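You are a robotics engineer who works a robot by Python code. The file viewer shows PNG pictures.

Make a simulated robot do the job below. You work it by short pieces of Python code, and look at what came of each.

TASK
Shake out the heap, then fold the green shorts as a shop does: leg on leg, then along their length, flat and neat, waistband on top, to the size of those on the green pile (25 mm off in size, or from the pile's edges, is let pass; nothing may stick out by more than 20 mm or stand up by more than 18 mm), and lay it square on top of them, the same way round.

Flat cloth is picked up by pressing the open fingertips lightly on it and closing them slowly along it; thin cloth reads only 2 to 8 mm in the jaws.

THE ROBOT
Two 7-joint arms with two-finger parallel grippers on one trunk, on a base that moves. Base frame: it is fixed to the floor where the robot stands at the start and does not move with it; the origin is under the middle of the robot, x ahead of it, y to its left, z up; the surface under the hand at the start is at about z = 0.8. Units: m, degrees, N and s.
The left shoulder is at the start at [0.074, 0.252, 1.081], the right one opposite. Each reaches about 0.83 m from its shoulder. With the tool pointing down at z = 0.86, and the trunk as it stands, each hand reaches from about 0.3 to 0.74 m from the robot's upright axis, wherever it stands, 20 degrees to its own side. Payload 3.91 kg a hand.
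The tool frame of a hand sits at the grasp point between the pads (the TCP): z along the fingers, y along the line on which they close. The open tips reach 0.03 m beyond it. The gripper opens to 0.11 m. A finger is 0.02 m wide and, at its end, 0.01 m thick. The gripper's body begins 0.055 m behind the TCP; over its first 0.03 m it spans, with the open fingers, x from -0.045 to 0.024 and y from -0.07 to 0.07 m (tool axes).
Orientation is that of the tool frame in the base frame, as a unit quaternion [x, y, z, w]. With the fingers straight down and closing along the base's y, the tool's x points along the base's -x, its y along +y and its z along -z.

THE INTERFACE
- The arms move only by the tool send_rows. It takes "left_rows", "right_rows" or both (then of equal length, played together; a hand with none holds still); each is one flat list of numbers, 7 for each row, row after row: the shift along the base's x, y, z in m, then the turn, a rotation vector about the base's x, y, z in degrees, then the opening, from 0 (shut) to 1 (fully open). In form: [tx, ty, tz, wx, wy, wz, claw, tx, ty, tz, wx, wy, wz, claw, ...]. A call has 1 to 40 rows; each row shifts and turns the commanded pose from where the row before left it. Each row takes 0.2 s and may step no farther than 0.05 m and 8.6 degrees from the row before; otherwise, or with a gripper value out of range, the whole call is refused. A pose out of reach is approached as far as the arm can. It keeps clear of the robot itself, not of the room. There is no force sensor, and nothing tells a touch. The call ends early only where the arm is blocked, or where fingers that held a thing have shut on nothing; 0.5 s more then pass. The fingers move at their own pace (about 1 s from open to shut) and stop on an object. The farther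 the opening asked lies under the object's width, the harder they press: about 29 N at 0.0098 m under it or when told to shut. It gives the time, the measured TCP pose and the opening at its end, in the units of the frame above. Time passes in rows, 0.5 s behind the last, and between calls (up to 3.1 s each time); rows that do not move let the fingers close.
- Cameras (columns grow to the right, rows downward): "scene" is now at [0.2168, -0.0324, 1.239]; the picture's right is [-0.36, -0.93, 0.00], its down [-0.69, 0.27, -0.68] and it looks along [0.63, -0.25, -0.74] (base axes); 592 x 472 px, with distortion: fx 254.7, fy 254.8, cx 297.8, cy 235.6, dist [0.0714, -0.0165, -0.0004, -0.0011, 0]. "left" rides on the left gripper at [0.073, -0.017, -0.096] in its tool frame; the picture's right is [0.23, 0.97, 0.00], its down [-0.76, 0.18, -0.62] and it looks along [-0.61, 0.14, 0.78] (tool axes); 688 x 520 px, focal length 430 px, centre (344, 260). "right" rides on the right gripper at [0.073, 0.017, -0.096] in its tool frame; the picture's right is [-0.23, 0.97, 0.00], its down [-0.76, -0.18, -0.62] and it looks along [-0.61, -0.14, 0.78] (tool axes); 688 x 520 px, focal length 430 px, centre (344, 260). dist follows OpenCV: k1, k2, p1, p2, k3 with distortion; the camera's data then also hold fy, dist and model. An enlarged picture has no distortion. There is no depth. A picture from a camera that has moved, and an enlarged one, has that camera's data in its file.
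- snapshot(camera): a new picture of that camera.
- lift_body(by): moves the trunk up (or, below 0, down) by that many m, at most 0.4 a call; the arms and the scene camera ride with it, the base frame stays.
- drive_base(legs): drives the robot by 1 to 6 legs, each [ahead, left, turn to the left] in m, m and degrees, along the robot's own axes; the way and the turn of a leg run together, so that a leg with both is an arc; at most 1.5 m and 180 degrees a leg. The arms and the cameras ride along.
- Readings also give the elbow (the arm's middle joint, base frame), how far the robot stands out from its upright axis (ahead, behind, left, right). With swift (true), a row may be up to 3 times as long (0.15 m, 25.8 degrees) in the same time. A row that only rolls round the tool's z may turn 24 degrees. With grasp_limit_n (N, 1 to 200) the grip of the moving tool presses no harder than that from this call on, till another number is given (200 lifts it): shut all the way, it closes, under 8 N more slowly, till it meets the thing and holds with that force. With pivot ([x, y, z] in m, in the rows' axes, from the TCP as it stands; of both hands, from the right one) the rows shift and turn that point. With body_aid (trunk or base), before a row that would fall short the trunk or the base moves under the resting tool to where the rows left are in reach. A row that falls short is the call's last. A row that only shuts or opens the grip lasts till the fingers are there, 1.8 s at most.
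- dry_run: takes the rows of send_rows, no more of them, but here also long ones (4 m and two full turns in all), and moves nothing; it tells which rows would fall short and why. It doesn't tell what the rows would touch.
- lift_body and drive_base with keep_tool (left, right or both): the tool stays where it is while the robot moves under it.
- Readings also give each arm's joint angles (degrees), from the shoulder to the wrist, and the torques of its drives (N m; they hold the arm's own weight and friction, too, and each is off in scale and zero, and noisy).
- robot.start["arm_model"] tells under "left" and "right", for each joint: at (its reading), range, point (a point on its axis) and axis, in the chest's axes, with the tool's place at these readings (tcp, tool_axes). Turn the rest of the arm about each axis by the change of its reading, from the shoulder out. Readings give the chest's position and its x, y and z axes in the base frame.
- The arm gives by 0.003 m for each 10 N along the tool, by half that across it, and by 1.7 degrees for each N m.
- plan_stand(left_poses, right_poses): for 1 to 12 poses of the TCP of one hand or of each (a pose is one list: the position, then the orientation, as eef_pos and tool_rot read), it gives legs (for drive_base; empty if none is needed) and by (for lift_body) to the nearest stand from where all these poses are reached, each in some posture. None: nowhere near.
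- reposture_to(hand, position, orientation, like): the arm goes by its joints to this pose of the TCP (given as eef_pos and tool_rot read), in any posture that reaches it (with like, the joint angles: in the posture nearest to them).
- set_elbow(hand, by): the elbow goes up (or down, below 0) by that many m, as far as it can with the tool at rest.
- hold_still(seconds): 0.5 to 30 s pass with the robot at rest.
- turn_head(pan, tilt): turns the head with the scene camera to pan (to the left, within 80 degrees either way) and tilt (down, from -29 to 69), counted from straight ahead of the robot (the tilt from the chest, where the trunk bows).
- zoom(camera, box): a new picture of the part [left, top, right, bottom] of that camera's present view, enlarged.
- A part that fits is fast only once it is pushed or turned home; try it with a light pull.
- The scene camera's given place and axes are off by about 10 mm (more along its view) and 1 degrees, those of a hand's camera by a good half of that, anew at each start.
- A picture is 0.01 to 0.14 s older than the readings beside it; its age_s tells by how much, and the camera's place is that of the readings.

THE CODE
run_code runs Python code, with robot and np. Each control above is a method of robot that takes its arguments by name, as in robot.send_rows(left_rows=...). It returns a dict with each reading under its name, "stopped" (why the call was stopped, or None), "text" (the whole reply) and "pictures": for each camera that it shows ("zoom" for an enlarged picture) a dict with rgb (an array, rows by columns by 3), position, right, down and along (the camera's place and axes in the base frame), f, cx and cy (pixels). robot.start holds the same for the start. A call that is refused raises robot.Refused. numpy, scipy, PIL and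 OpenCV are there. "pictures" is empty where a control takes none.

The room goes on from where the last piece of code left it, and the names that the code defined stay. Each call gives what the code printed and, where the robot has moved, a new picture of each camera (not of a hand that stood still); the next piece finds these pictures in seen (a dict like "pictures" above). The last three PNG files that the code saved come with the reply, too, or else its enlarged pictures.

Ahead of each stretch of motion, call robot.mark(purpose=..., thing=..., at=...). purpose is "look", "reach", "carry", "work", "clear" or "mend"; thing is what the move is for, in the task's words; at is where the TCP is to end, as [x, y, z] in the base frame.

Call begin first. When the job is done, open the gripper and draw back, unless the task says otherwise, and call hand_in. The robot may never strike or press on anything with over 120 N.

Request:
begin()

```text
The code runs in /workdir/runs/start0.
time_s: 0.0
left_eef_pos: [0.4114, 0.1247, 1.0629]
left_tool_rot: [0.0, 1.0, -0.005, 0.001]
left_finger_gap: 0.11
left_joint angles: [147.0, 35.6, -88.9, 114.2, -63.9, 95.4, -99.8]
left_joint torques: [16.3, 0.19, 7.52, -2.9, 0.01, 0.32, 0.03]
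left_elbow: [0.3318, 0.422, 1.2079]
right_eef_pos: [0.3636, -0.2844, 1.1029]
right_tool_rot: [-0.001, 1.0, 0.001, 0.004]
right_finger_gap: 0.11
right_joint angles: [19.8, 128.9, 37.4, 122.9, 133.1, -85.3, 48.1]
right_joint torques: [12.72, 9.06, 5.12, -5.63, -0.2, -0.02, 0.14]
right_elbow: [0.1411, -0.5001, 1.296]
trunk travel left (down, up): [-0.345, 0.169]
robot x, y, heading: [-0.0015, -0.0002, -0.3]
stands out: [0.46, 0.31, 0.48, 0.58]
chest position: [0.0567, 0.0001, 1.0916]
chest axes: [[0.8568, 0.0, -0.5157], [0.0, 1.0, 0.0], [0.5157, 0.0, 0.8568]]
head pan, tilt: [-21.2, 47.3]
at 0 s; pictures: scene, right, left
```

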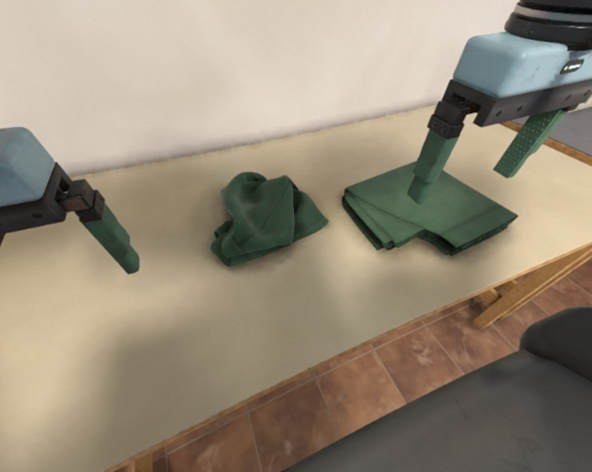

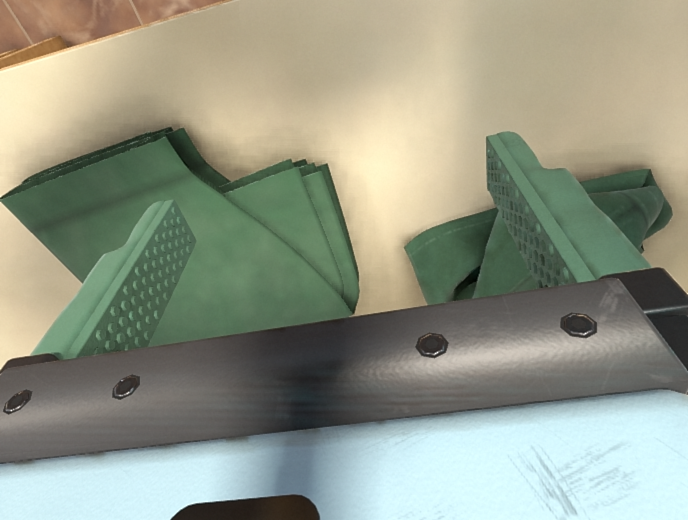

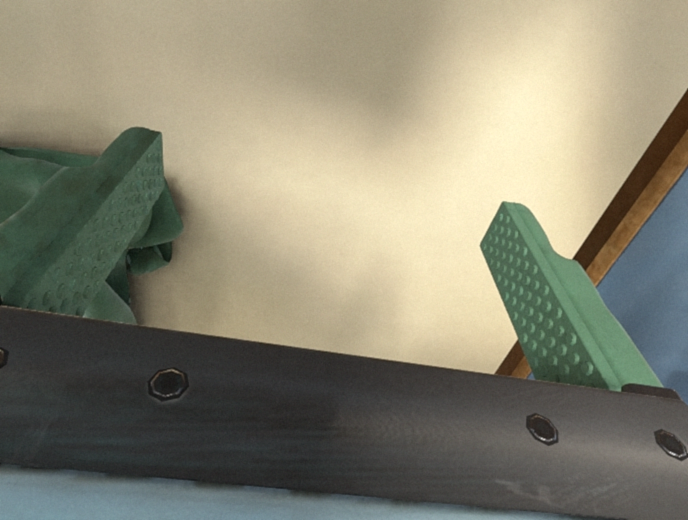

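```python
s=robot.start
print(s.keys())
for k,v in s['pictures'].items():
    print(k,{a:(b if a!='rgb' else b.shape) for a,b in v.items()})
print(s['arm_model'])
print(s['text'])
from PIL import Image
z=robot.zoom(camera='scene',box=[190,150,350,280]); Image.fromarray(z['pictures']['zoom']['rgb']).save('a.png')
print({a:(b if a!='rgb' else b.shape) for a,b in z['pictures']['zoom'].items()})
z2=robot.zoom(camera='scene',box=[330,140,530,280]); Image.fromarray(z2['pictures']['zoom']['rgb']).save('b.png')
```

```text
dict_keys(['stopped', 'text', 'time_s', 'left_eef_pos', 'left_tool_rot', 'left_finger_gap', 'left_joint angles', 'left_joint torques', 'left_elbow', 'right_eef_pos', 'right_tool_rot', 'right_finger_gap', 'right_joint angles', 'right_joint torques', 'right_elbow', 'trunk travel left (down, up)', 'robot x, y, heading', 'stands out', 'chest position', 'chest axes', 'head pan, tilt', 'pictures', 'arm_model'])
scene {'position': array([ 0.2168, -0.0324,  1.239 ]), 'right': array([-0.362 , -0.9322,  0.    ]), 'down': array([-0.6852,  0.2661, -0.678 ]), 'along': array([ 0.632 , -0.2455, -0.7351]), 'f': 254.7, 'cx': 297.8, 'cy': 235.6, 'fy': 254.8, 'dist': array([ 0.0714, -0.0165, -0.0004, -0.0011,  0.    ]), 'model': 'radial', 'age_s': 0.026, 'rgb': (472, 592, 3)}
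right {'position': array([ 0.2905, -0.2686,  1.1981]), 'right': array([0.2259, 0.9742, 0.0036]), 'down': array([ 0.7582, -0.1782,  0.6273]), 'along': array([ 0.6117, -0.139 , -0.7788]), 'f': 429.6, 'cx': 344.0, 'cy': 260.0, 'age_s': 0.043, 'rgb': (520, 688, 3)}
left {'position': array([0.3383, 0.1087, 1.1579]), 'right': array([-0.227 ,  0.9738, -0.0089]), 'down': array([0.7612, 0.1832, 0.622 ]), 'along': array([ 0.6074,  0.1344, -0.7829]), 'f': 429.6, 'cx': 344.0, 'cy': 260.0, 'age_s': 0.018, 'rgb': (520, 688, 3)}
{'left': {'at': [147.05, 35.65, -88.87, 114.2, -63.91, 95.36, -99.83], 'range': [[-66.0, 170.0], [-23.0, 147.0], [-147.0, 147.0], [2.0, 144.0], [-164.0, 164.0], [-115.0, 115.0], [-172.0, 172.0]], 'point': [[0.02, 0.182, 0.0], [0.02, 0.252, 0.0], [0.0641, 0.3102, 0.0681], [0.1761, 0.4216, 0.2419], [0.201, 0.3312, 0.284], [0.2204, 0.1265, 0.3208], [0.2488, 0.1259, 0.2737]], 'axis': [[0.0, -1.0, 0.0], [-0.8391, 0.0, 0.544], [-0.4421, -0.5828, -0.6819], [0.8452, -0.016, -0.5343], [-0.0928, 0.98, -0.1762], [0.8444, 0.1712, 0.5076], [-0.5166, 0.0096, 0.8562]], 'slides': [False, False, False, False, False, False, False], 'tcp': [0.3186, 0.1246, 0.1582], 'tool_axes': [[-0.8562, -0.0004, -0.5166], [0.0046, 1.0, -0.0085], [0.5166, -0.0096, -0.8562]]}, 'right': {'at': [19.81, 128.88, 37.36, 122.95, 133.12, -85.31, 48.09], 'range': [[-66.0, 170.0], [-23.0, 147.0], [-147.0, 147.0], [2.0, 144.0], [-164.0, 164.0], [-115.0, 115.0], [-172.0, 172.0]], 'point': [[0.02, -0.182, 0.0], [0.02, -0.252, 0.0], [-0.0012, -0.3297, 0.059], [-0.0331, -0.4997, 0.2179], [0.0309, -0.44, 0.2718], [0.1581, -0.2848, 0.3298], [0.1868, -0.2847, 0.2829]], 'axis': [[0.0, -1.0, 0.0], [-0.9409, 0.0, -0.3388], [-0.2127, -0.7785, 0.5905], [-0.7806, 0.4989, 0.3765], [0.6089, 0.743, 0.2778], [0.6366, -0.6666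, 0.3877], [0.5214, 0.0017, -0.8533]], 'slides': [False, False, False, False, False, False, False], 'tcp': [0.2572, -0.2845, 0.1677], 'tool_axes': [[-0.8533, -0.0019, -0.5214], [-0.0025, 1.0, 0.0005], [0.5214, 0.0017, -0.8533]]}}
time_s: 0.0
left_eef_pos: [0.4114, 0.1247, 1.0629]
left_tool_rot: [0.0, 1.0, -0.005, 0.001]
left_finger_gap: 0.11
left_joint angles: [147.0, 35.6, -88.9, 114.2, -63.9, 95.4, -99.8]
left_joint torques: [16.3, 0.19, 7.52, -2.9, 0.01, 0.32, 0.03]
left_elbow: [0.3318, 0.422, 1.2079]
right_eef_pos: [0.3636, -0.2844, 1.1029]
right_tool_rot: [-0.001, 1.0, 0.001, 0.004]
right_finger_gap: 0.11
right_joint angles: [19.8, 128.9, 37.4, 122.9, 133.1, -85.3, 48.1]
right_joint torques: [12.72, 9.06, 5.12, -5.63, -0.2, -0.02, 0.14]
right_elbow: [0.1411, -0.5001, 1.296]
trunk travel left (down, up): [-0.345, 0.169]
robot x, y, heading: [-0.0015, -0.0002, -0.3]
stands out: [0.46, 0.31, 0.48, 0.58]
chest position: [0.0567, 0.0001, 1.0916]
chest axes: [[0.8568, 0.0, -0.5157], [0.0, 1.0, 0.0], [0.5157, 0.0, 0.8568]]
head pan, tilt: [-21.2, 47.3]
{'position': array([ 0.2168, -0.0324,  1.239 ]), 'right': array([-0.362 , -0.9322,  0.    ]), 'down': array([-0.6852,  0.2661, -0.678 ]), 'along': array([ 0.632 , -0.2455, -0.7351]), 'f': 940.2, 'cx': 396.0, 'cy': 312.8, 'age_s': 0.026, 'rgb': (476, 592, 3)}
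at 0 s; pictures: a.png, b.png
```

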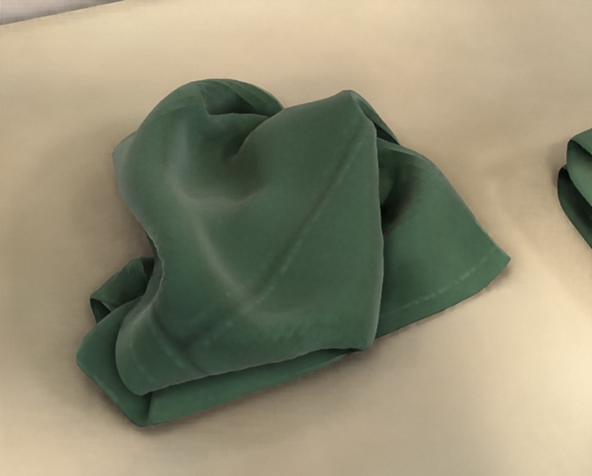

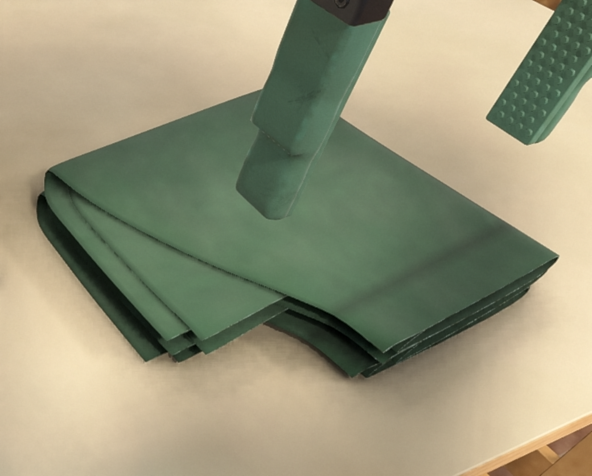

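```python
import cv2
from PIL import Image
from scipy.spatial.transform import Rotation as Rot
def proj(c,P):
    P=np.asarray(P,float); d=P-c['position']
    x=d@c['right'];y=d@c['down'];z=d@c['along']
    x=x/z;y=y/z
    if 'dist' in c and c.get('dist') is not None:
        k1,k2,p1,p2,k3=c['dist'];r2=x*x+y*y
        f=1+k1*r2+k2*r2**2+k3*r2**3
        x,y=x*f+2*p1*x*y+p2*(r2+2*x*x), y*f+p1*(r2+2*y*y)+2*p2*x*y
    u=x*c['f']+c['cx'];v=y*c.get('fy',c['f'])+c['cy']
    u=np.where(z>0,u,-1e4)
    return np.stack([u,v],-1)
def ray(c,u,v):
    x=(u-c['cx'])/c['f'];y=(v-c['cy'])/c.get('fy',c['f'])
    if c.get('dist') is not None:
        K=np.array([[c['f'],0,c['cx']],[0,c.get('fy',c['f']),c['cy']],[0,0,1]])
        x,y=cv2.undistortPoints(np.array([[[u,v]]],float),K,np.array(c['dist'],float))[0,0]
    d=x*c['right']+y*c['down']+c['along']
    return d/np.linalg.norm(d)
def hit(c,u,v,z=0.8):
    d=ray(c,u,v);t=(z-c['position'][2])/d[2]
    return c['position']+t*d
def tri(*obs):
    A=np.zeros((3,3));b=np.zeros(3)
    for c,u,v in obs:
        d=ray(c,u,v);M=np.eye(3)-np.outer(d,d);A+=M;b+=M@c['position']
    p=np.linalg.solve(A,b)
    return p,[float(np.linalg.norm(np.cross(p-c['position'],ray(c,u,v)))) for c,u,v in obs]
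def top(c,z=0.8,xr=(0.2,0.9),yr=(-0.8,0.6),res=0.0015,grid=True,step=0.1):
    xs=np.arange(xr[1],xr[0],-res);ys=np.arange(yr[1],yr[0],-res)
    X,Y=np.meshgrid(xs,ys,indexing='ij')
    uv=proj(c,np.stack([X,Y,np.full_like(X,z)],-1)).astype(np.float32)
    im=cv2.remap(np.ascontiguousarray(c['rgb']),uv[...,0],uv[...,1],cv2.INTER_CUBIC)
    if grid:
        ov=im.copy()
        for x in np.arange(np.ceil(xr[0]/step)*step,xr[1]+1e-6,step):
            r=int(round((xr[1]-x)/res));cv2.line(ov,(0,r),(im.shape[1],r),(255,255,0),1);cv2.putText(im,'%.2f'%x,(2,r-2),0,0.4,(255,0,0),1);cv2.putText(ov,'%.2f'%x,(2,r-2),0,0.4,(255,0,0),1)
        for y in np.arange(np.ceil(yr[0]/step)*step,yr[1]+1e-6,step):
            r=int(round((yr[1]-y)/res));cv2.line(ov,(r,0),(r,im.shape[0]),(255,255,0),1);cv2.putText(im,'%.2f'%y,(r+2,12),0,0.4,(255,0,0),1);cv2.putText(ov,'%.2f'%y,(r+2,12),0,0.4,(255,0,0),1)
        im=cv2.addWeighted(im,0.65,ov,0.35,0)
    return im
def save(im,n): Image.fromarray(im).save(n)
S0=s['pictures']
save(top(S0['scene']),'a.png');save(top(S0['right']),'b.png');save(top(S0['left']),'c.png')
```

```text
at 0 s; pictures: a.png, b.png, c.png
```

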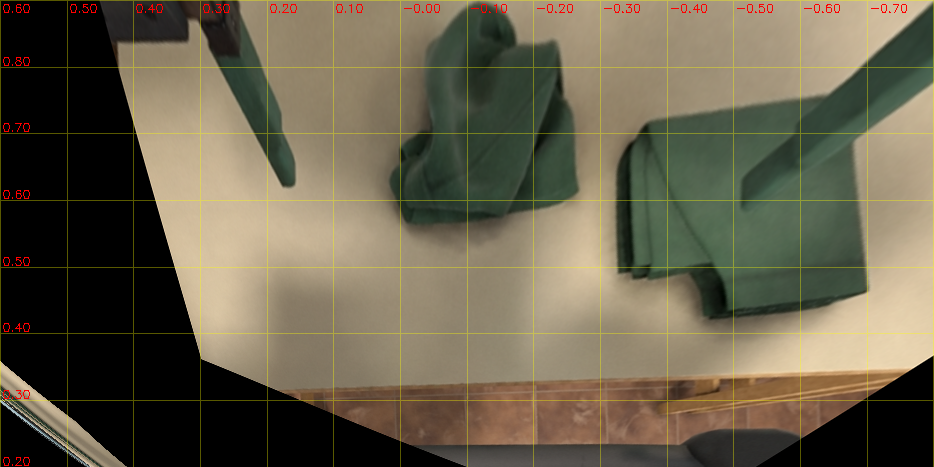

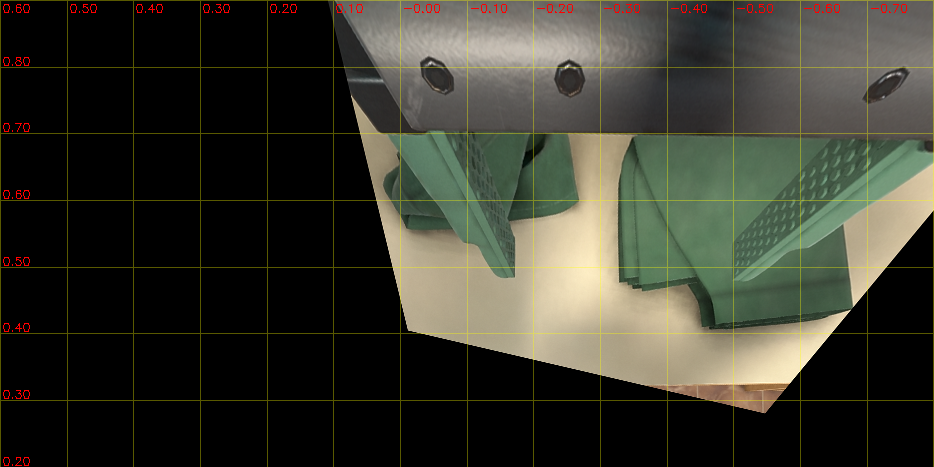

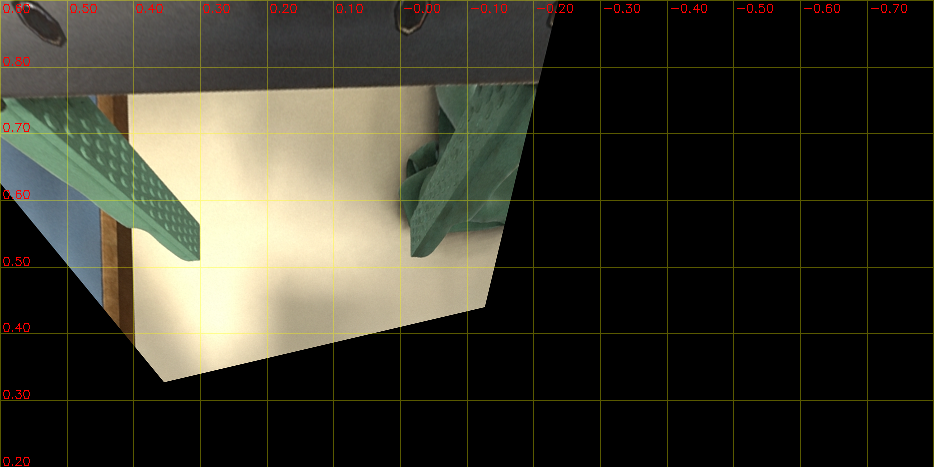

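```python
def zoom(cam,box,name=None):
    r=robot.zoom(camera=cam,box=list(box))['pictures']['zoom']
    if name: save(r['rgb'],name)
    return r
Zr1=zoom('right',[0,100,240,280],'a.png')
Zr2=zoom('right',[170,120,400,330],'b.png')
Zr3=zoom('right',[390,130,688,330],'c.png')
```

```text
at 0 s; pictures: a.png, b.png, c.png
```

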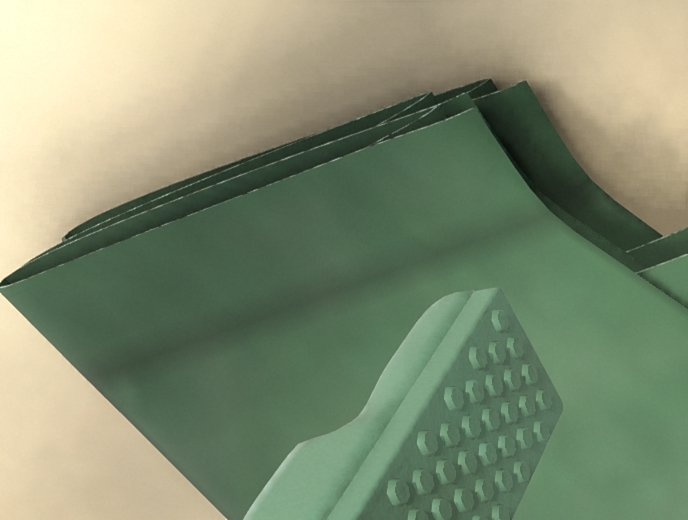

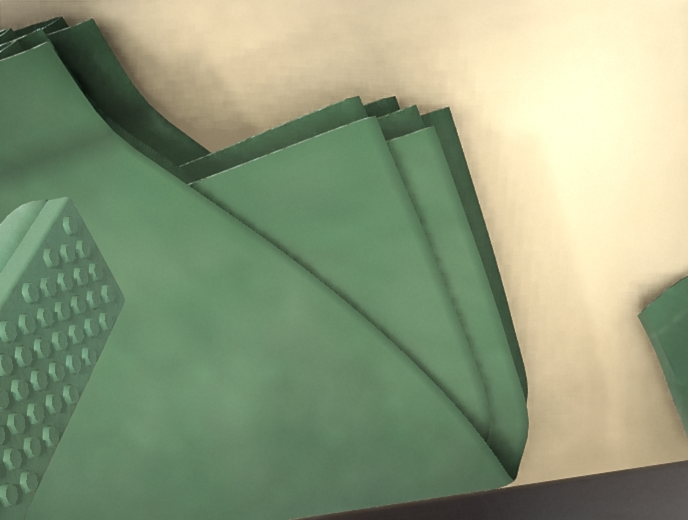

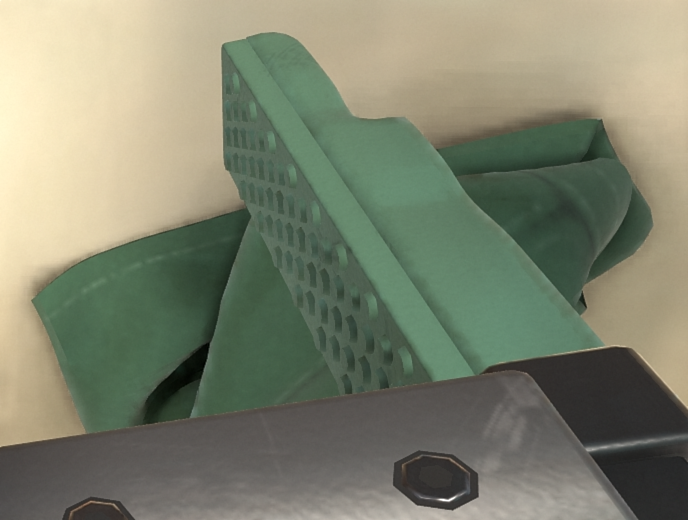

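```python
Zl1=zoom('left',[0,110,260,340],'a.png')
save(top(S0['scene'],xr=(0.2,1.2),yr=(-1.2,0.6),res=0.002),'b.png')
Zs3=zoom('scene',[335,180,435,260],'c.png')
```

```text
at 0 s; pictures: a.png, b.png, c.png
```

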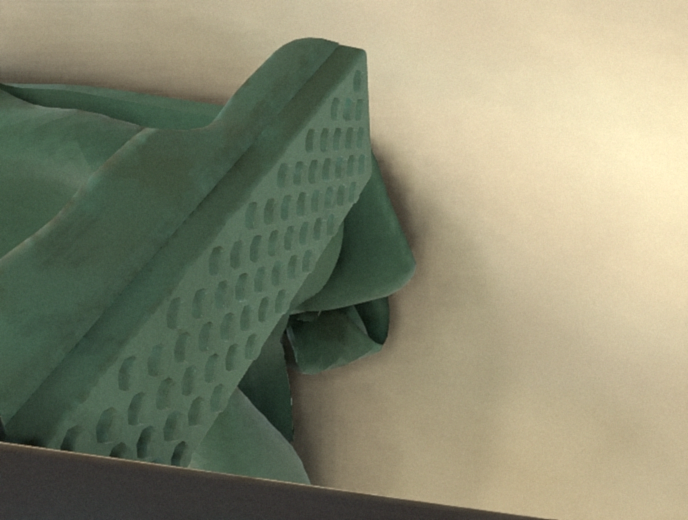

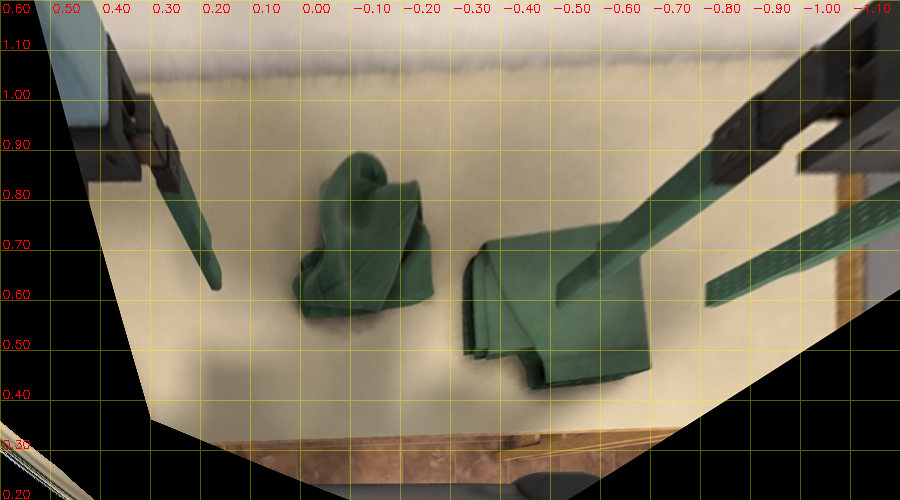

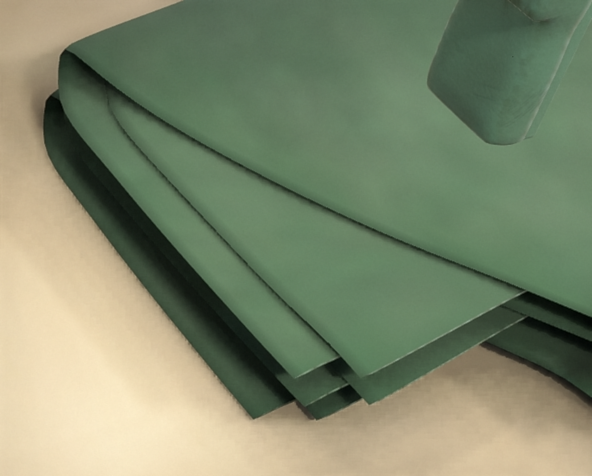

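```python
Zs2=z2['pictures']['zoom'];Zs1=z['pictures']['zoom']
print('waist R top',tri((Zs2,558,257),(Zr1,0,287)))
print('waist L top',tri((Zs2,386,353),(Zr1,474,107)))
print('waist L bottom',tri((Zs2,352,377),(Zr1,526,81)))
print('hem top',tri((Zs3,367,376),(Zr2,375,117)))
print('hem top b',tri((Zs3,370,403),(Zr2,359,96)))
print('hem 2',tri((Zs3,296,378),(Zr2,432,126)))
print('hem low',tri((Zs3,255,417),(Zr2,450,107)))
print('far L',tri((Zs3,66,50),(Zr2,514,482)))
print('heap R corner',tri((Zs1,510,260),(Zr3,33,300)))
print('heap L corner',tri((Zs1,147,425),(Zr3,601,120)))
print('heap L corner2',tri((Zs1,77,362),(Zr3,652,225),(Zl1,414,268)))
```

```text
waist R top (array([ 0.42436084, -0.617715  ,  0.85579574]), [0.006953893051010603, 0.006953893051010561])
waist L top (array([ 0.40677189, -0.44976808,  0.84253589]), [0.005324976482208444, 0.005324976482208371])
waist L bottom (array([ 0.41318796, -0.4451804 ,  0.81097105]), [0.006112929840678247, 0.006112929840678458])
hem top (array([ 0.46256071, -0.34894288,  0.83748031]), [0.0047761368710764265, 0.004776136871076406])
hem top b (array([ 0.46146113, -0.35600027,  0.82022077]), [0.005550382372009408, 0.005550382372009381])
hem 2 (array([ 0.47483254, -0.33042457,  0.83038287]), [0.005155129518567931, 0.005155129518568086])
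hem low (array([ 0.48205641, -0.32582685,  0.80239423]), [0.005308932050827157, 0.005308932050826936])
far L (array([ 0.66842841, -0.34139154,  0.83410598]), [0.004590212787171017, 0.004590212787171073])
heap R corner (array([ 0.60499417, -0.26638577,  0.80113808]), [0.004101506387526383, 0.004101506387526495])
heap L corner (array([ 0.55309179, -0.01533174,  0.81163992]), [0.0016521904084142547, 0.0016521904084144847])
heap L corner2 (array([0.60178555, 0.01044993, 0.82316024]), [0.0034721253085211253, 0.0024990452657816086, 0.004312723512451691])
at 0 s; pictures: none, as the robot has not moved
```

```python
def enh(im,g=0.6):
    a=im.astype(np.float32)/255
    gch=a[...,1]
    m=(a[...,1]>a[...,0]*1.1)
    lo,hi=np.percentile(gch[m],[1,99.5]) if m.sum()>100 else (0,1)
    return (np.clip((a-lo*0.6)/(hi-lo*0.6),0,1)**0.9*255).astype(np.uint8)
Za=zoom('scene',[200,195,299,274]);save(cv2.resize(enh(Za['rgb']),None,fx=1.6,fy=1.6,interpolation=cv2.INTER_CUBIC),'a.png')
Zb=zoom('scene',[212,160,311,239]);save(cv2.resize(enh(Zb['rgb']),None,fx=1.6,fy=1.6,interpolation=cv2.INTER_CUBIC),'b.png')
Zc=zoom('right',[560,150,688,280]);save(cv2.resize(enh(Zc['rgb']),None,fx=1.4,fy=1.4,interpolation=cv2.INTER_CUBIC),'c.png')
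```

```text
at 0 s; pictures: a.png, b.png, c.png
```

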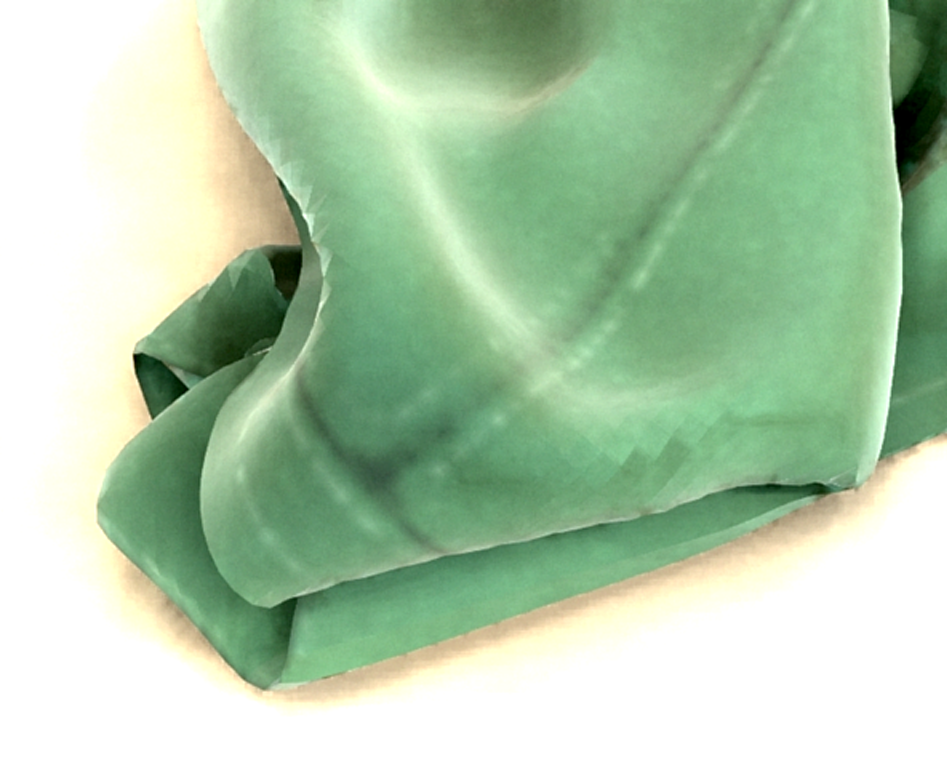

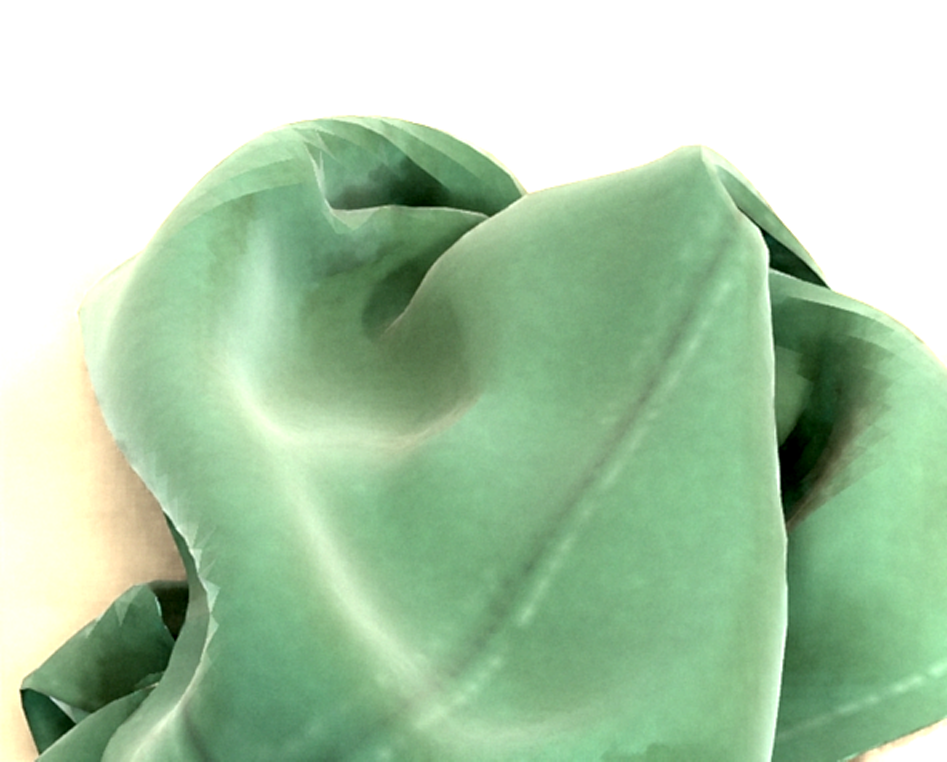

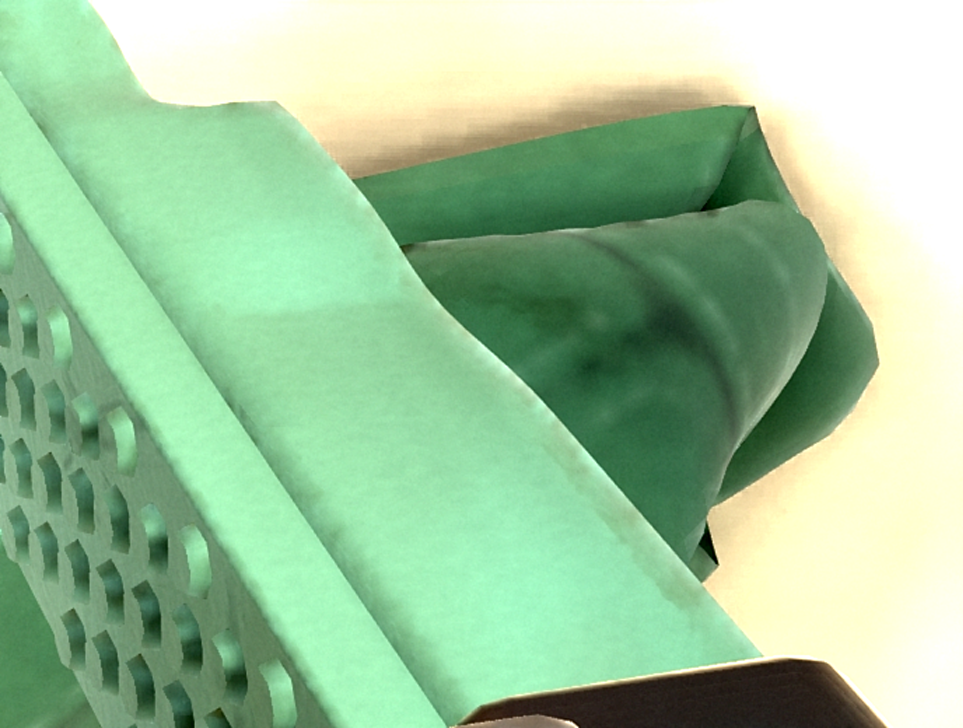

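```python
print('band line centre',tri((Za,380/1.6,485/1.6),(Zc,680/1.4,325/1.4)))
print('band line near end',tri((Za,443/1.6,552/1.6),(Zc,570/1.4,232/1.4)))
print('band edge near',tri((Za,268/1.6,606/1.6),(Zc,755/1.4,200/1.4)))
print('band line far end',tri((Za,296/1.6,385/1.6),(Zc,735/1.4,430/1.4)))
print('low corner',tri((Za,265/1.6,688/1.6),(Zc,753/1.4,106/1.4)))
print('small corner',tri((Za,134/1.6,352/1.6),(Zc,718/1.4,565/1.4),(Zl1,383,346)))
RD=np.array([[-1,0,0],[0,1,0],[0,0,-1.]])
def ori(yaw=0,tilt=0,tdir=0):
    # fingers down, turned by yaw about z; then the tips lean by tilt toward the heading tdir
    ax=np.array([np.sin(np.radians(tdir)),-np.cos(np.radians(tdir)),0])
    return Rot.from_rotvec(ax*np.radians(tilt)).as_matrix()@Rot.from_euler('z',yaw,degrees=True).as_matrix()@RD
def q(R): return [float(a) for a in Rot.from_matrix(R).as_quat()]
print(ori(0,30,0)[:,2])
for x in (0.75,0.8,0.85,0.9):
  for t in (0,30,45):
    r=robot.plan_stand(left_poses=[[x,0.22,0.82]+q(ori(0,t,0))],right_poses=[[x,-0.16,0.82]+q(ori(0,t,0))])
    print(x,t,r['text'] if isinstance(r,dict) else r)
```

```text
band line centre (array([ 0.56570067, -0.04532478,  0.85160872]), [0.0008337766429309362, 0.0008337766429309378])
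band line near end (array([ 0.55805897, -0.05447972,  0.83232177]), [0.002259948474867606, 0.0022599484748677605])
band edge near (array([ 0.56680042, -0.01684443,  0.82095639]), [0.00217377058106408, 0.002173770581064141])
band line far end (array([ 0.58835485, -0.03507983,  0.85913455]), [0.003830504353420517, 0.0038305043534204645])
low corner (array([ 0.55693221, -0.01152423,  0.80648643]), [0.00234765148831731, 0.0023476514883174504])
small corner (array([ 0.65236469, -0.00454348,  0.81877478]), [0.00496153584759979, 0.0017593252394634148, 0.004309206880870104])
[ 0.5        0.        -0.8660254]
0.75 0 legs: [[0.225, 0.0, 0.0]]
by: 0.0
0.75 30 legs: [[0.075, 0.0, 0.0]]
by: -0.1
0.75 45 legs: [[0.075, 0.0, 0.0]]
by: 0.0
0.8 0 legs: [[0.225, 0.0, 0.0]]
by: 0.0
0.8 30 legs: [[0.15, 0.0, 0.0]]
by: 0.0
0.8 45 legs: [[0.075, 0.0, 0.0]]
by: -0.1
0.85 0 legs: [[0.3, 0.0, 0.0]]
by: 0.1
0.85 30 legs: [[0.225, 0.0, 0.0]]
by: 0.0
0.85 45 legs: [[0.15, 0.0, 0.0]]
by: 0.0
0.9 0 legs: [[0.3, 0.0, 0.0]]
by: 0.1
0.9 30 legs: [[0.225, 0.0, 0.0]]
by: 0.0
0.9 45 legs: [[0.225, 0.0, 0.0]]
by: 0.0
at 0 s; pictures: scene
```

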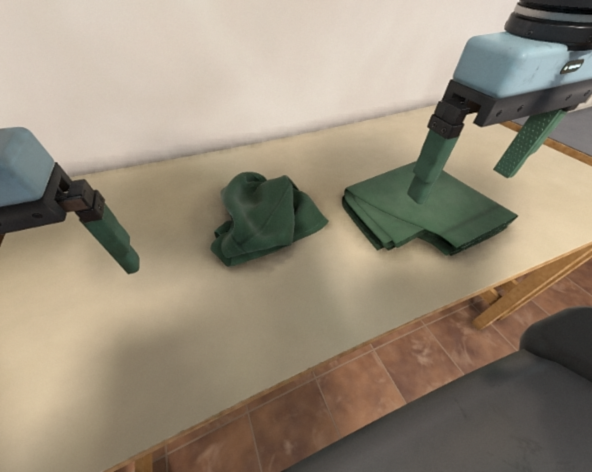

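```python
from scipy.optimize import least_squares
from scipy.spatial.transform import Slerp
AM=s['arm_model']
last=s
def chest(r=None):
    r=r or last
    return np.array(r['chest position'],float),np.array(r['chest axes'],float).T
def fk(h,qd,ch=None,full=False):
    m=AM[h];cp,cR=ch or chest()
    R=np.eye(3);t=np.zeros(3);pts=[]
    for i in range(7):
        p=np.array(m['point'][i]);a=np.array(m['axis'][i]);a=a/np.linalg.norm(a)
        pts.append(cp+cR@(R@p+t))
        Ri=Rot.from_rotvec(a*np.radians(qd[i]-m['at'][i])).as_matrix()
        t=R@(p-Ri@p)+t;R=R@Ri
    P=cp+cR@(R@np.array(m['tcp'])+t);T=cR@R@np.array(m['tool_axes']).T
    return (P,T,np.array(pts)) if full else (P,T)
def ik(h,P,T,q0=None,ch=None,w=0.0005):
    q0=np.array(q0 if q0 is not None else last[h+'_joint angles'],float)
    rg=np.array(AM[h]['range'])
    def f(x):
        p,t=fk(h,x,ch)
        return np.r_[(p-P),0.2*Rot.from_matrix(t@T.T).as_rotvec(),w*np.radians(x-q0)]
    r=least_squares(f,np.clip(q0,rg[:,0]+2.1,rg[:,1]-2.1),bounds=(rg[:,0]+2,rg[:,1]-2),x_scale=30)
    return r.x,np.linalg.norm(r.fun[:6])
print(fk('left',s['left_joint angles'],full=True))
for x in (0.65,0.7,0.75,0.8,0.85):
    print(x,[ (t,round(ik('left',np.array([x,0.2,0.825]),ori(0,t,0))[1],3)) for t in (0,20,30,45,60)])
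r=robot.dry_run(left_rows=[0.3,0.08,-0.235,0,0,0,1]);print(r['text'])
r=robot.dry_run(left_rows=[0.38,0.08,-0.235,0,-40,0,1]);print(r['text']); print(r.keys())
```

```text
(array([0.41110679, 0.12463762, 1.06234779]), array([[-1.00000332e+00, -3.62110015e-04, -3.92937361e-04],
       [-3.06284939e-04,  1.00001276e+00, -8.17721616e-03],
       [ 3.91596914e-04, -8.23154111e-03, -1.00001593e+00]]), array([[0.073836  , 0.1821    , 1.081286  ],
       [0.073836  , 0.2521    , 1.081286  ],
       [0.14681674, 0.31022918, 1.11685029],
       [0.33258084, 0.42144846, 1.20787021],
       [0.37559933, 0.331005  , 1.23098072],
       [0.4111018 , 0.12626735, 1.25230793],
       [0.41106436, 0.12574562, 1.19730597]]))
0.65 [(0, np.float64(0.0)), (20, np.float64(0.0)), (30, np.float64(0.0)), (45, np.float64(0.0)), (60, np.float64(0.008))]
0.7 [(0, np.float64(0.0)), (20, np.float64(0.0)), (30, np.float64(0.0)), (45, np.float64(0.0)), (60, np.float64(0.002))]
0.75 [(0, np.float64(0.028)), (20, np.float64(0.0)), (30, np.float64(0.0)), (45, np.float64(0.0)), (60, np.float64(0.0))]
0.8 [(0, np.float64(0.065)), (20, np.float64(0.019)), (30, np.float64(0.0)), (45, np.float64(0.0)), (60, np.float64(0.0))]
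0.85 [(0, np.float64(0.102)), (20, np.float64(0.058)), (30, np.float64(0.038)), (45, np.float64(0.011)), (60, np.float64(0.0))]
every row is in reach
every row is in reach
dict_keys(['stopped', 'text', 'every row is in reach', 'pictures'])
at 0 s; pictures: scene
```

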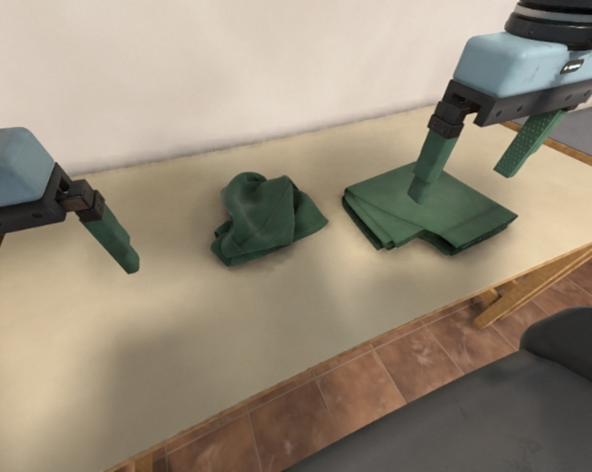

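```python
cmd={}
def meas(h,r=None):
    r=r or last
    return np.array(r[h+'_eef_pos'],float),Rot.from_quat(r[h+'_tool_rot']).as_matrix()
def sync(hs=('left','right')):
    for h in hs:
        P,R=meas(h);c=cmd[h][2] if h in cmd else 1.0
        cmd[h]=(P,R,c)
sync()
def fill(h,wps):
    out=[cmd[h]]
    for w in wps:
        P,R,c=(list(w)+[None,None])[:3]
        p=out[-1]
        out.append((p[0] if P is None else np.array(P,float),p[1] if R is None else R,p[2] if c is None else c))
    return out
def plan(left=None,right=None,v=0.04,w=7.5,n=None,ease=True):
    W={h:fill(h,x) for h,x in (('left',left),('right',right)) if x}
    K=len(next(iter(W.values())))-1
    d=np.zeros(K);vs=np.broadcast_to(v,(K,))
    for h in W:
        for k in range(K):
            a,b=W[h][k],W[h][k+1]
            d[k]=max(d[k],np.linalg.norm(b[0]-a[0])/vs[k],np.degrees(Rot.from_matrix(b[1]@a[1].T).magnitude())/w,abs(b[2]-a[2])/0.2,1e-3)
    if n is not None: d=np.maximum(d,np.broadcast_to(n,(K,)))
    T=np.r_[0,np.cumsum(d)]
    if ease and T[-1]>2:
        N=int(np.ceil(T[-1]+1));sp=np.ones(N);sp[0]=sp[-1]=0.5
    else:
        N=max(1,int(np.ceil(T[-1]-1e-6)));sp=np.ones(N)
    ts=np.cumsum(sp)/sp.sum()*T[-1]
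    out={}
    for h in W:
        L=[]
        for t in ts:
            k=min(K-1,max(0,np.searchsorted(T,t-1e-9)-1));u=min(1,(t-T[k])/d[k])
            a,b=W[h][k],W[h][k+1]
            R=Rot.from_rotvec(u*Rot.from_matrix(b[1]@a[1].T).as_rotvec()).as_matrix()@a[1]
            L.append((a[0]+u*(b[0]-a[0]),R,a[2]+u*(b[2]-a[2])))
        out[h]=L
    return out
def torows(h,L,start=None):
    p=start or cmd[h];rows=[]
    for x in L:
        rows+=[float(a) for a in np.r_[x[0]-p[0],np.degrees(Rot.from_matrix(x[1]@p[1].T).as_rotvec()),np.clip(x[2],0,1)]];p=x
    return rows
def show(r):
    print('t',r.get('time_s'),'stopped',r['stopped'])
    for h in ('left','right'):
        P,R=meas(h,r)
        print(h,P,'err',np.round(P-cmd[h][0],4),round(float(np.degrees(Rot.from_matrix(R@cmd[h][1].T).magnitude())),1),'gap',r[h+'_finger_gap'],'q',r[h+'_joint angles'],'tq',r[h+'_joint torques'])
    print('base',r['robot x, y, heading'],'chest',r['chest position'])
def dry(pl):
    kw={}
    for h,L in pl.items():
        if len(L)>40: L=L[1::2]+([L[-1]] if len(L)%2 else [])
        kw[h+'_rows']=torows(h,L)
    t=robot.dry_run(**kw)['text'];print('dry',len(next(iter(pl.values()))),t);return t.startswith('every row')
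def run(pl,quiet=False,**kw):
    global last
    N=len(next(iter(pl.values())))
    for i in range(0,N,40):
        a={h+'_rows':torows(h,L[i:i+40]) for h,L in pl.items()}
        r=robot.send_rows(**a,**kw);last=r
        for h,L in pl.items(): cmd[h]=L[min(N,i+40)-1]
        if r['stopped']:
            print(r['text']);break
    if not quiet: show(r)
    return r
def go(left=None,right=None,v=0.04,w=7.5,n=None,ease=True,quiet=False,**kw):
    return run(plan(left,right,v,w,n,ease),quiet=quiet,**kw)
pl=plan(left=[([0.59,0.04,0.97],ori(-90,10,-90),0.8)])
if dry(pl):
    robot.mark(purpose='reach',thing='heap of green shorts',at=[0.58,-0.03,0.86])
    r=run(pl)
```

```text
dry 14 left hand would fall short: row 10, 11, 12, 13, 14 (row 10: joint 7 at its end (1 is at the shoulder); short by 0.011 m and 4.0 degrees; another posture of the arm reaches the last pose; with body_aid the robot looks for a place from which the rows are in reach)
at 0 s; pictures: scene
```

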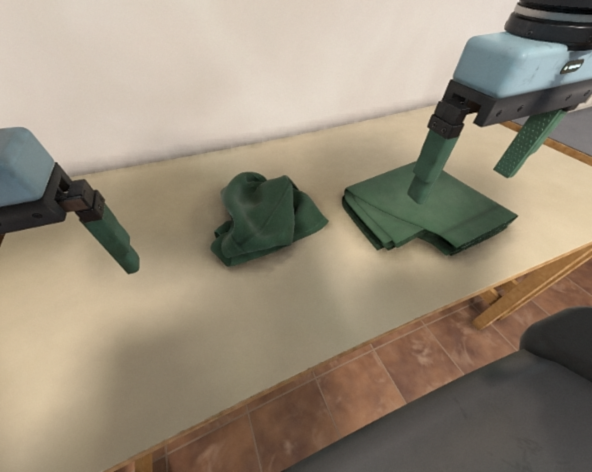

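```python
pl=plan(left=[([0.565,0.01,0.975],ori(-58,10,-58),0.8)])
if dry(pl):
    robot.mark(purpose='reach',thing='heap of green shorts',at=[0.58,-0.03,0.86])
    r=run(pl)
```

```text
dry 9 every row is in reach
t 2.3 stopped None
left [0.5648 0.0097 0.9754] err [-0.0002 -0.0003  0.0004] 0.3 gap 0.089 q [130.1, 14.6, -89.2, 80.9, -83.3, 84.5, -171.5] tq [21.71, 2.52, 7.89, -1.41, -0.12, 0.05, 0.13]
right [ 0.3634 -0.2845  1.103 ] err [-0.0002 -0.0001  0.0001] 0.0 gap 0.11 q [19.7, 128.9, 37.3, 123.0, 133.0, -85.2, 48.1] tq [12.86, 8.5, 4.95, -5.52, -0.2, 0.01, 0.16]
base [-0.0015, -0.0002, -0.3] chest [0.0565, 0.0, 1.0925]
at 2 s; pictures: scene, left
```

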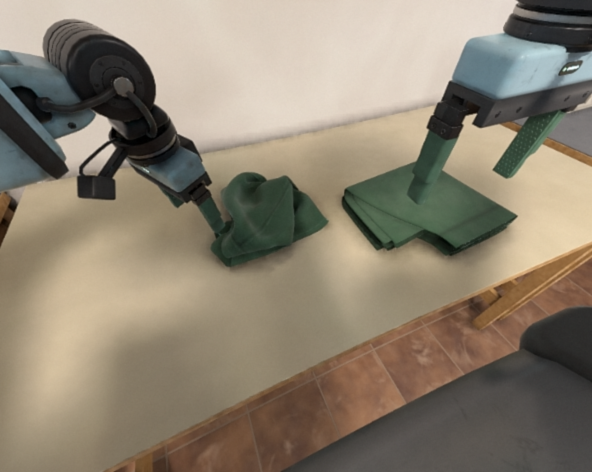

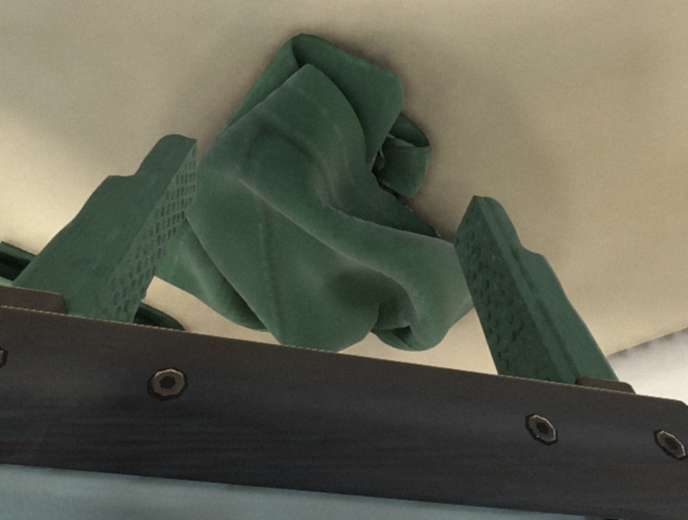

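```python
def big(c,name,f=1.5,rot=False,e=True):
    im=cv2.resize(enh(c['rgb']) if e else c['rgb'],None,fx=f,fy=f,interpolation=cv2.INTER_CUBIC)
    save(im[::-1,::-1] if rot else im,name)
L1=seen['left'];S1=seen['scene']
Zd=zoom('left',[150,20,490,360]);big(Zd,'a.png',1.6)
Ze=zoom('left',[240,30,460,250]);big(Ze,'b.png',1.6)
print(Zd['rgb'].shape)
```

```text
(520, 688, 3)
at 2 s; pictures: a.png, b.png
```

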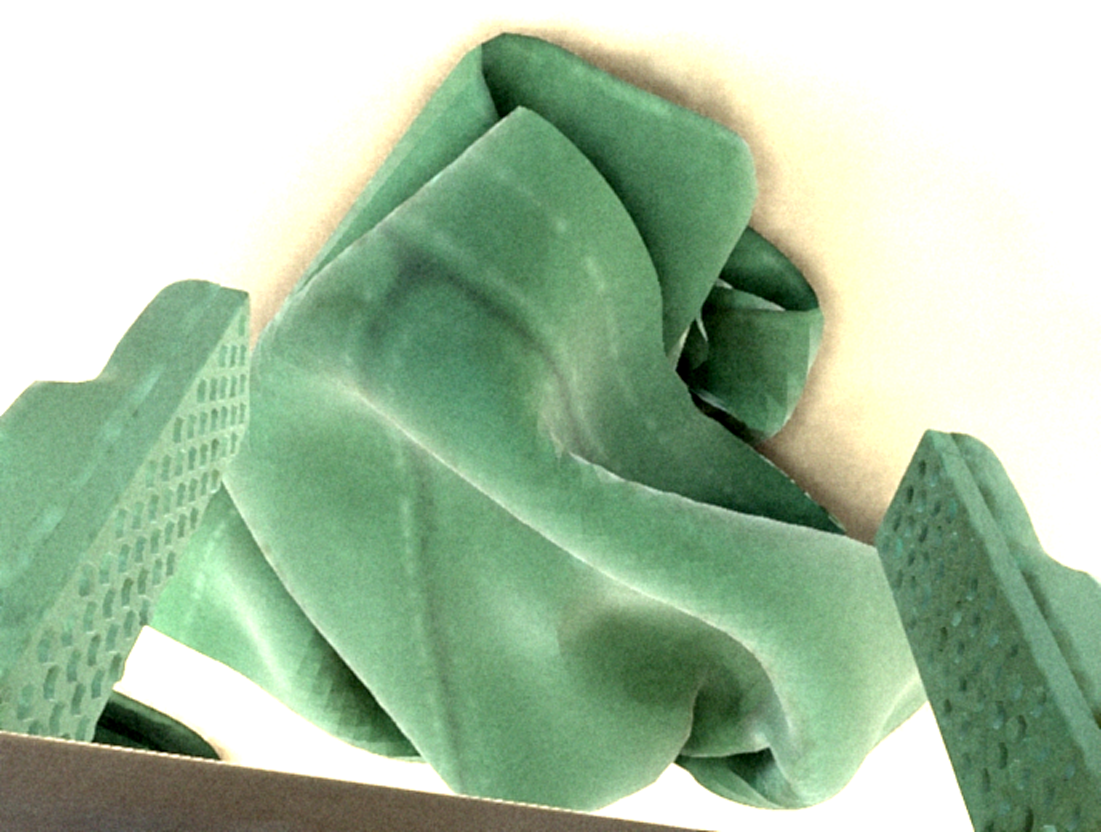

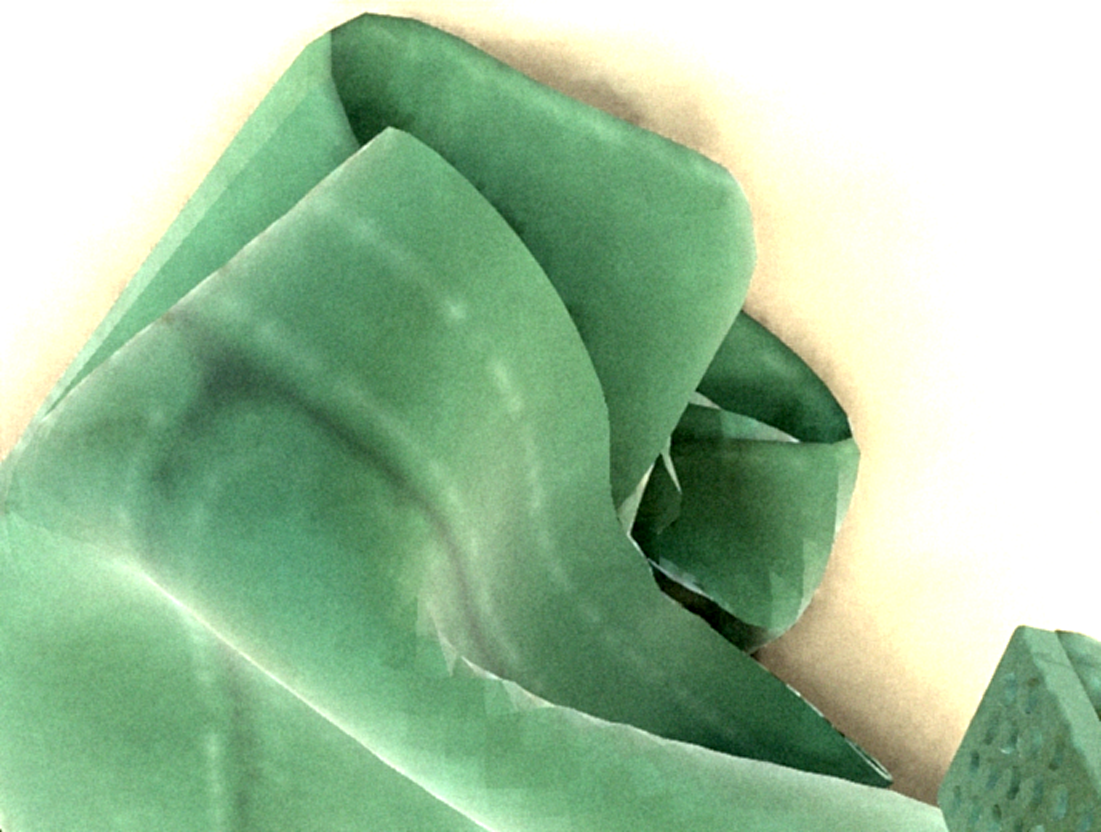

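```python
CAL={'scene':np.zeros(6),'left':np.zeros(6),'right':np.zeros(6)}
def cal(c,name,x=None):
    x=CAL[name] if x is None else x
    A=np.stack([c['right'],c['down'],c['along']],1)
    U,_,Vt=np.linalg.svd(A);A=U@Vt
    B=A@Rot.from_rotvec(x[3:]).as_matrix()
    d=dict(c);d['position']=c['position']+A@x[:3];d['right'],d['down'],d['along']=B[:,0],B[:,1],B[:,2]
    return d
S,Lc,Rc='scene','left','right'
TR=[
 [(S,Zs2,558,257),(Rc,Zr1,0,287)],
 [(S,Zs2,386,353),(Rc,Zr1,474,107)],
 [(S,Zs2,352,377),(Rc,Zr1,526,81)],
 [(S,Zs3,367,376),(Rc,Zr2,375,117)],
 [(S,Zs3,370,403),(Rc,Zr2,359,96)],
 [(S,Zs3,296,378),(Rc,Zr2,432,126)],
 [(S,Zs3,255,417),(Rc,Zr2,450,107)],
 [(S,Zs3,66,50),(Rc,Zr2,514,482)],
 [(S,Zs1,510,260),(Rc,Zr3,33,300)],
 [(S,Za,380/1.6,485/1.6),(Rc,Zc,680/1.4,325/1.4),(Lc,Ze,228/1.6,372/1.6)],
 [(S,Za,268/1.6,606/1.6),(Lc,Ze,390/1.6,128/1.6)],
 [(S,Za,265/1.6,688/1.6),(Rc,Zc,753/1.4,106/1.4),(Lc,Ze,366/1.6,13/1.6)],
 [(S,Za,134/1.6,352/1.6),(Rc,Zc,718/1.4,565/1.4),(Lc,Zl1,383,346),(Lc,Ze,857/1.6,445/1.6)],
 [(S,Za,98/1.6,515/1.6),(Rc,Zc,878/1.4,362/1.4),(Lc,Zl1,414,268),(Lc,Ze,735/1.6,175/1.6)],
]
KN=[]
def tips(h,r):
    P,R=meas(h,r);g=r[h+'_finger_gap']/2
    return [P+R@np.array([a*0.01,b*(g+c),0.03]) for b in(-1,1) for a in (-1,1) for c in (0,0.01)]
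def BA():
    P0=np.array([tri(*[(cal(c,n),u,v) for n,c,u,v in t])[0] for t in TR])
    names=[S,Lc,Rc];sig={S:np.r_[.008,.008,.012,[.015]*3],Lc:np.r_[[.005]*3,[.009]*3],Rc:np.r_[[.005]*3,[.009]*3]}
    def f(x):
        X={n:x[6*i:6*i+6] for i,n in enumerate(names)};P=x[18:].reshape(-1,3);res=[]
        for n in names: res+=list(X[n]/sig[n])
        for t,p in list(zip(TR,P))+KN:
            for n,c,u,v in t:
                cc=cal(c,n,X[n]);dist=np.linalg.norm(p-cc['position'])
                res+=list((proj(cc,p)-[u,v])/c['f']*dist/0.0015)
        return np.array(res)
    r=least_squares(f,np.r_[np.concatenate([CAL[n] for n in names]),P0.ravel()],loss='soft_l1',f_scale=2)
    for i,n in enumerate(names): CAL[n]=r.x[6*i:6*i+6];print(n,np.round(CAL[n][:3],4),np.round(np.degrees(CAL[n][3:]),2))
    print('rms mm',np.sqrt(np.mean(r.fun[18:]**2))*1.5)
    return r.x[18:].reshape(-1,3)
print(np.round(BA(),3))
def dots(c,pts,f=1):
    im=cv2.resize(c['rgb'],None,fx=f,fy=f,interpolation=cv2.INTER_CUBIC)
    for p in proj(c,np.array(pts)): cv2.circle(im,(int(round((p[0]+.5)*f-.5)),int(round((p[1]+.5)*f-.5))),2,(255,0,0),-1)
    return im
save(dots(cal(S0['scene'],S),tips('left',s)+tips('right',s),2),'a.png')
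save(dots(cal(L1,Lc),tips('left',last),1.5),'b.png')
save(dots(cal(S0['right'],Rc),tips('right',s),1.5),'c.png')
for z_ in (0.8,0.81,0.82): print(hit(cal(Ze,Lc),890/1.6,780/1.6,z_))
```

```text
scene [ 0.0029  0.0006 -0.0047] [-0.57  0.2   0.44]
left [0.0006 0.0018 0.0019] [-0.1  -0.01  0.11]
right [ 0.0019 -0.0014 -0.0005] [-0.01  0.17 -0.36]
rms mm 0.3838340144337202
[[ 0.423 -0.629  0.844]
 [ 0.401 -0.449  0.842]
 [ 0.408 -0.445  0.809]
 [ 0.455 -0.346  0.841]
 [ 0.454 -0.353  0.823]
 [ 0.467 -0.328  0.835]
 [ 0.474 -0.323  0.806]
 [ 0.649 -0.335  0.846]
 [ 0.592 -0.264  0.809]
 [ 0.557 -0.047  0.857]
 [ 0.558 -0.018  0.826]
 [ 0.548 -0.013  0.812]
 [ 0.648 -0.004  0.82 ]
 [ 0.598  0.012  0.824]]
[ 0.73512447 -0.05738752  0.8       ]
[ 0.72618756 -0.0522442   0.81      ]
[ 0.71725064 -0.04710089  0.82      ]
at 2 s; pictures: a.png, b.png, c.png
```

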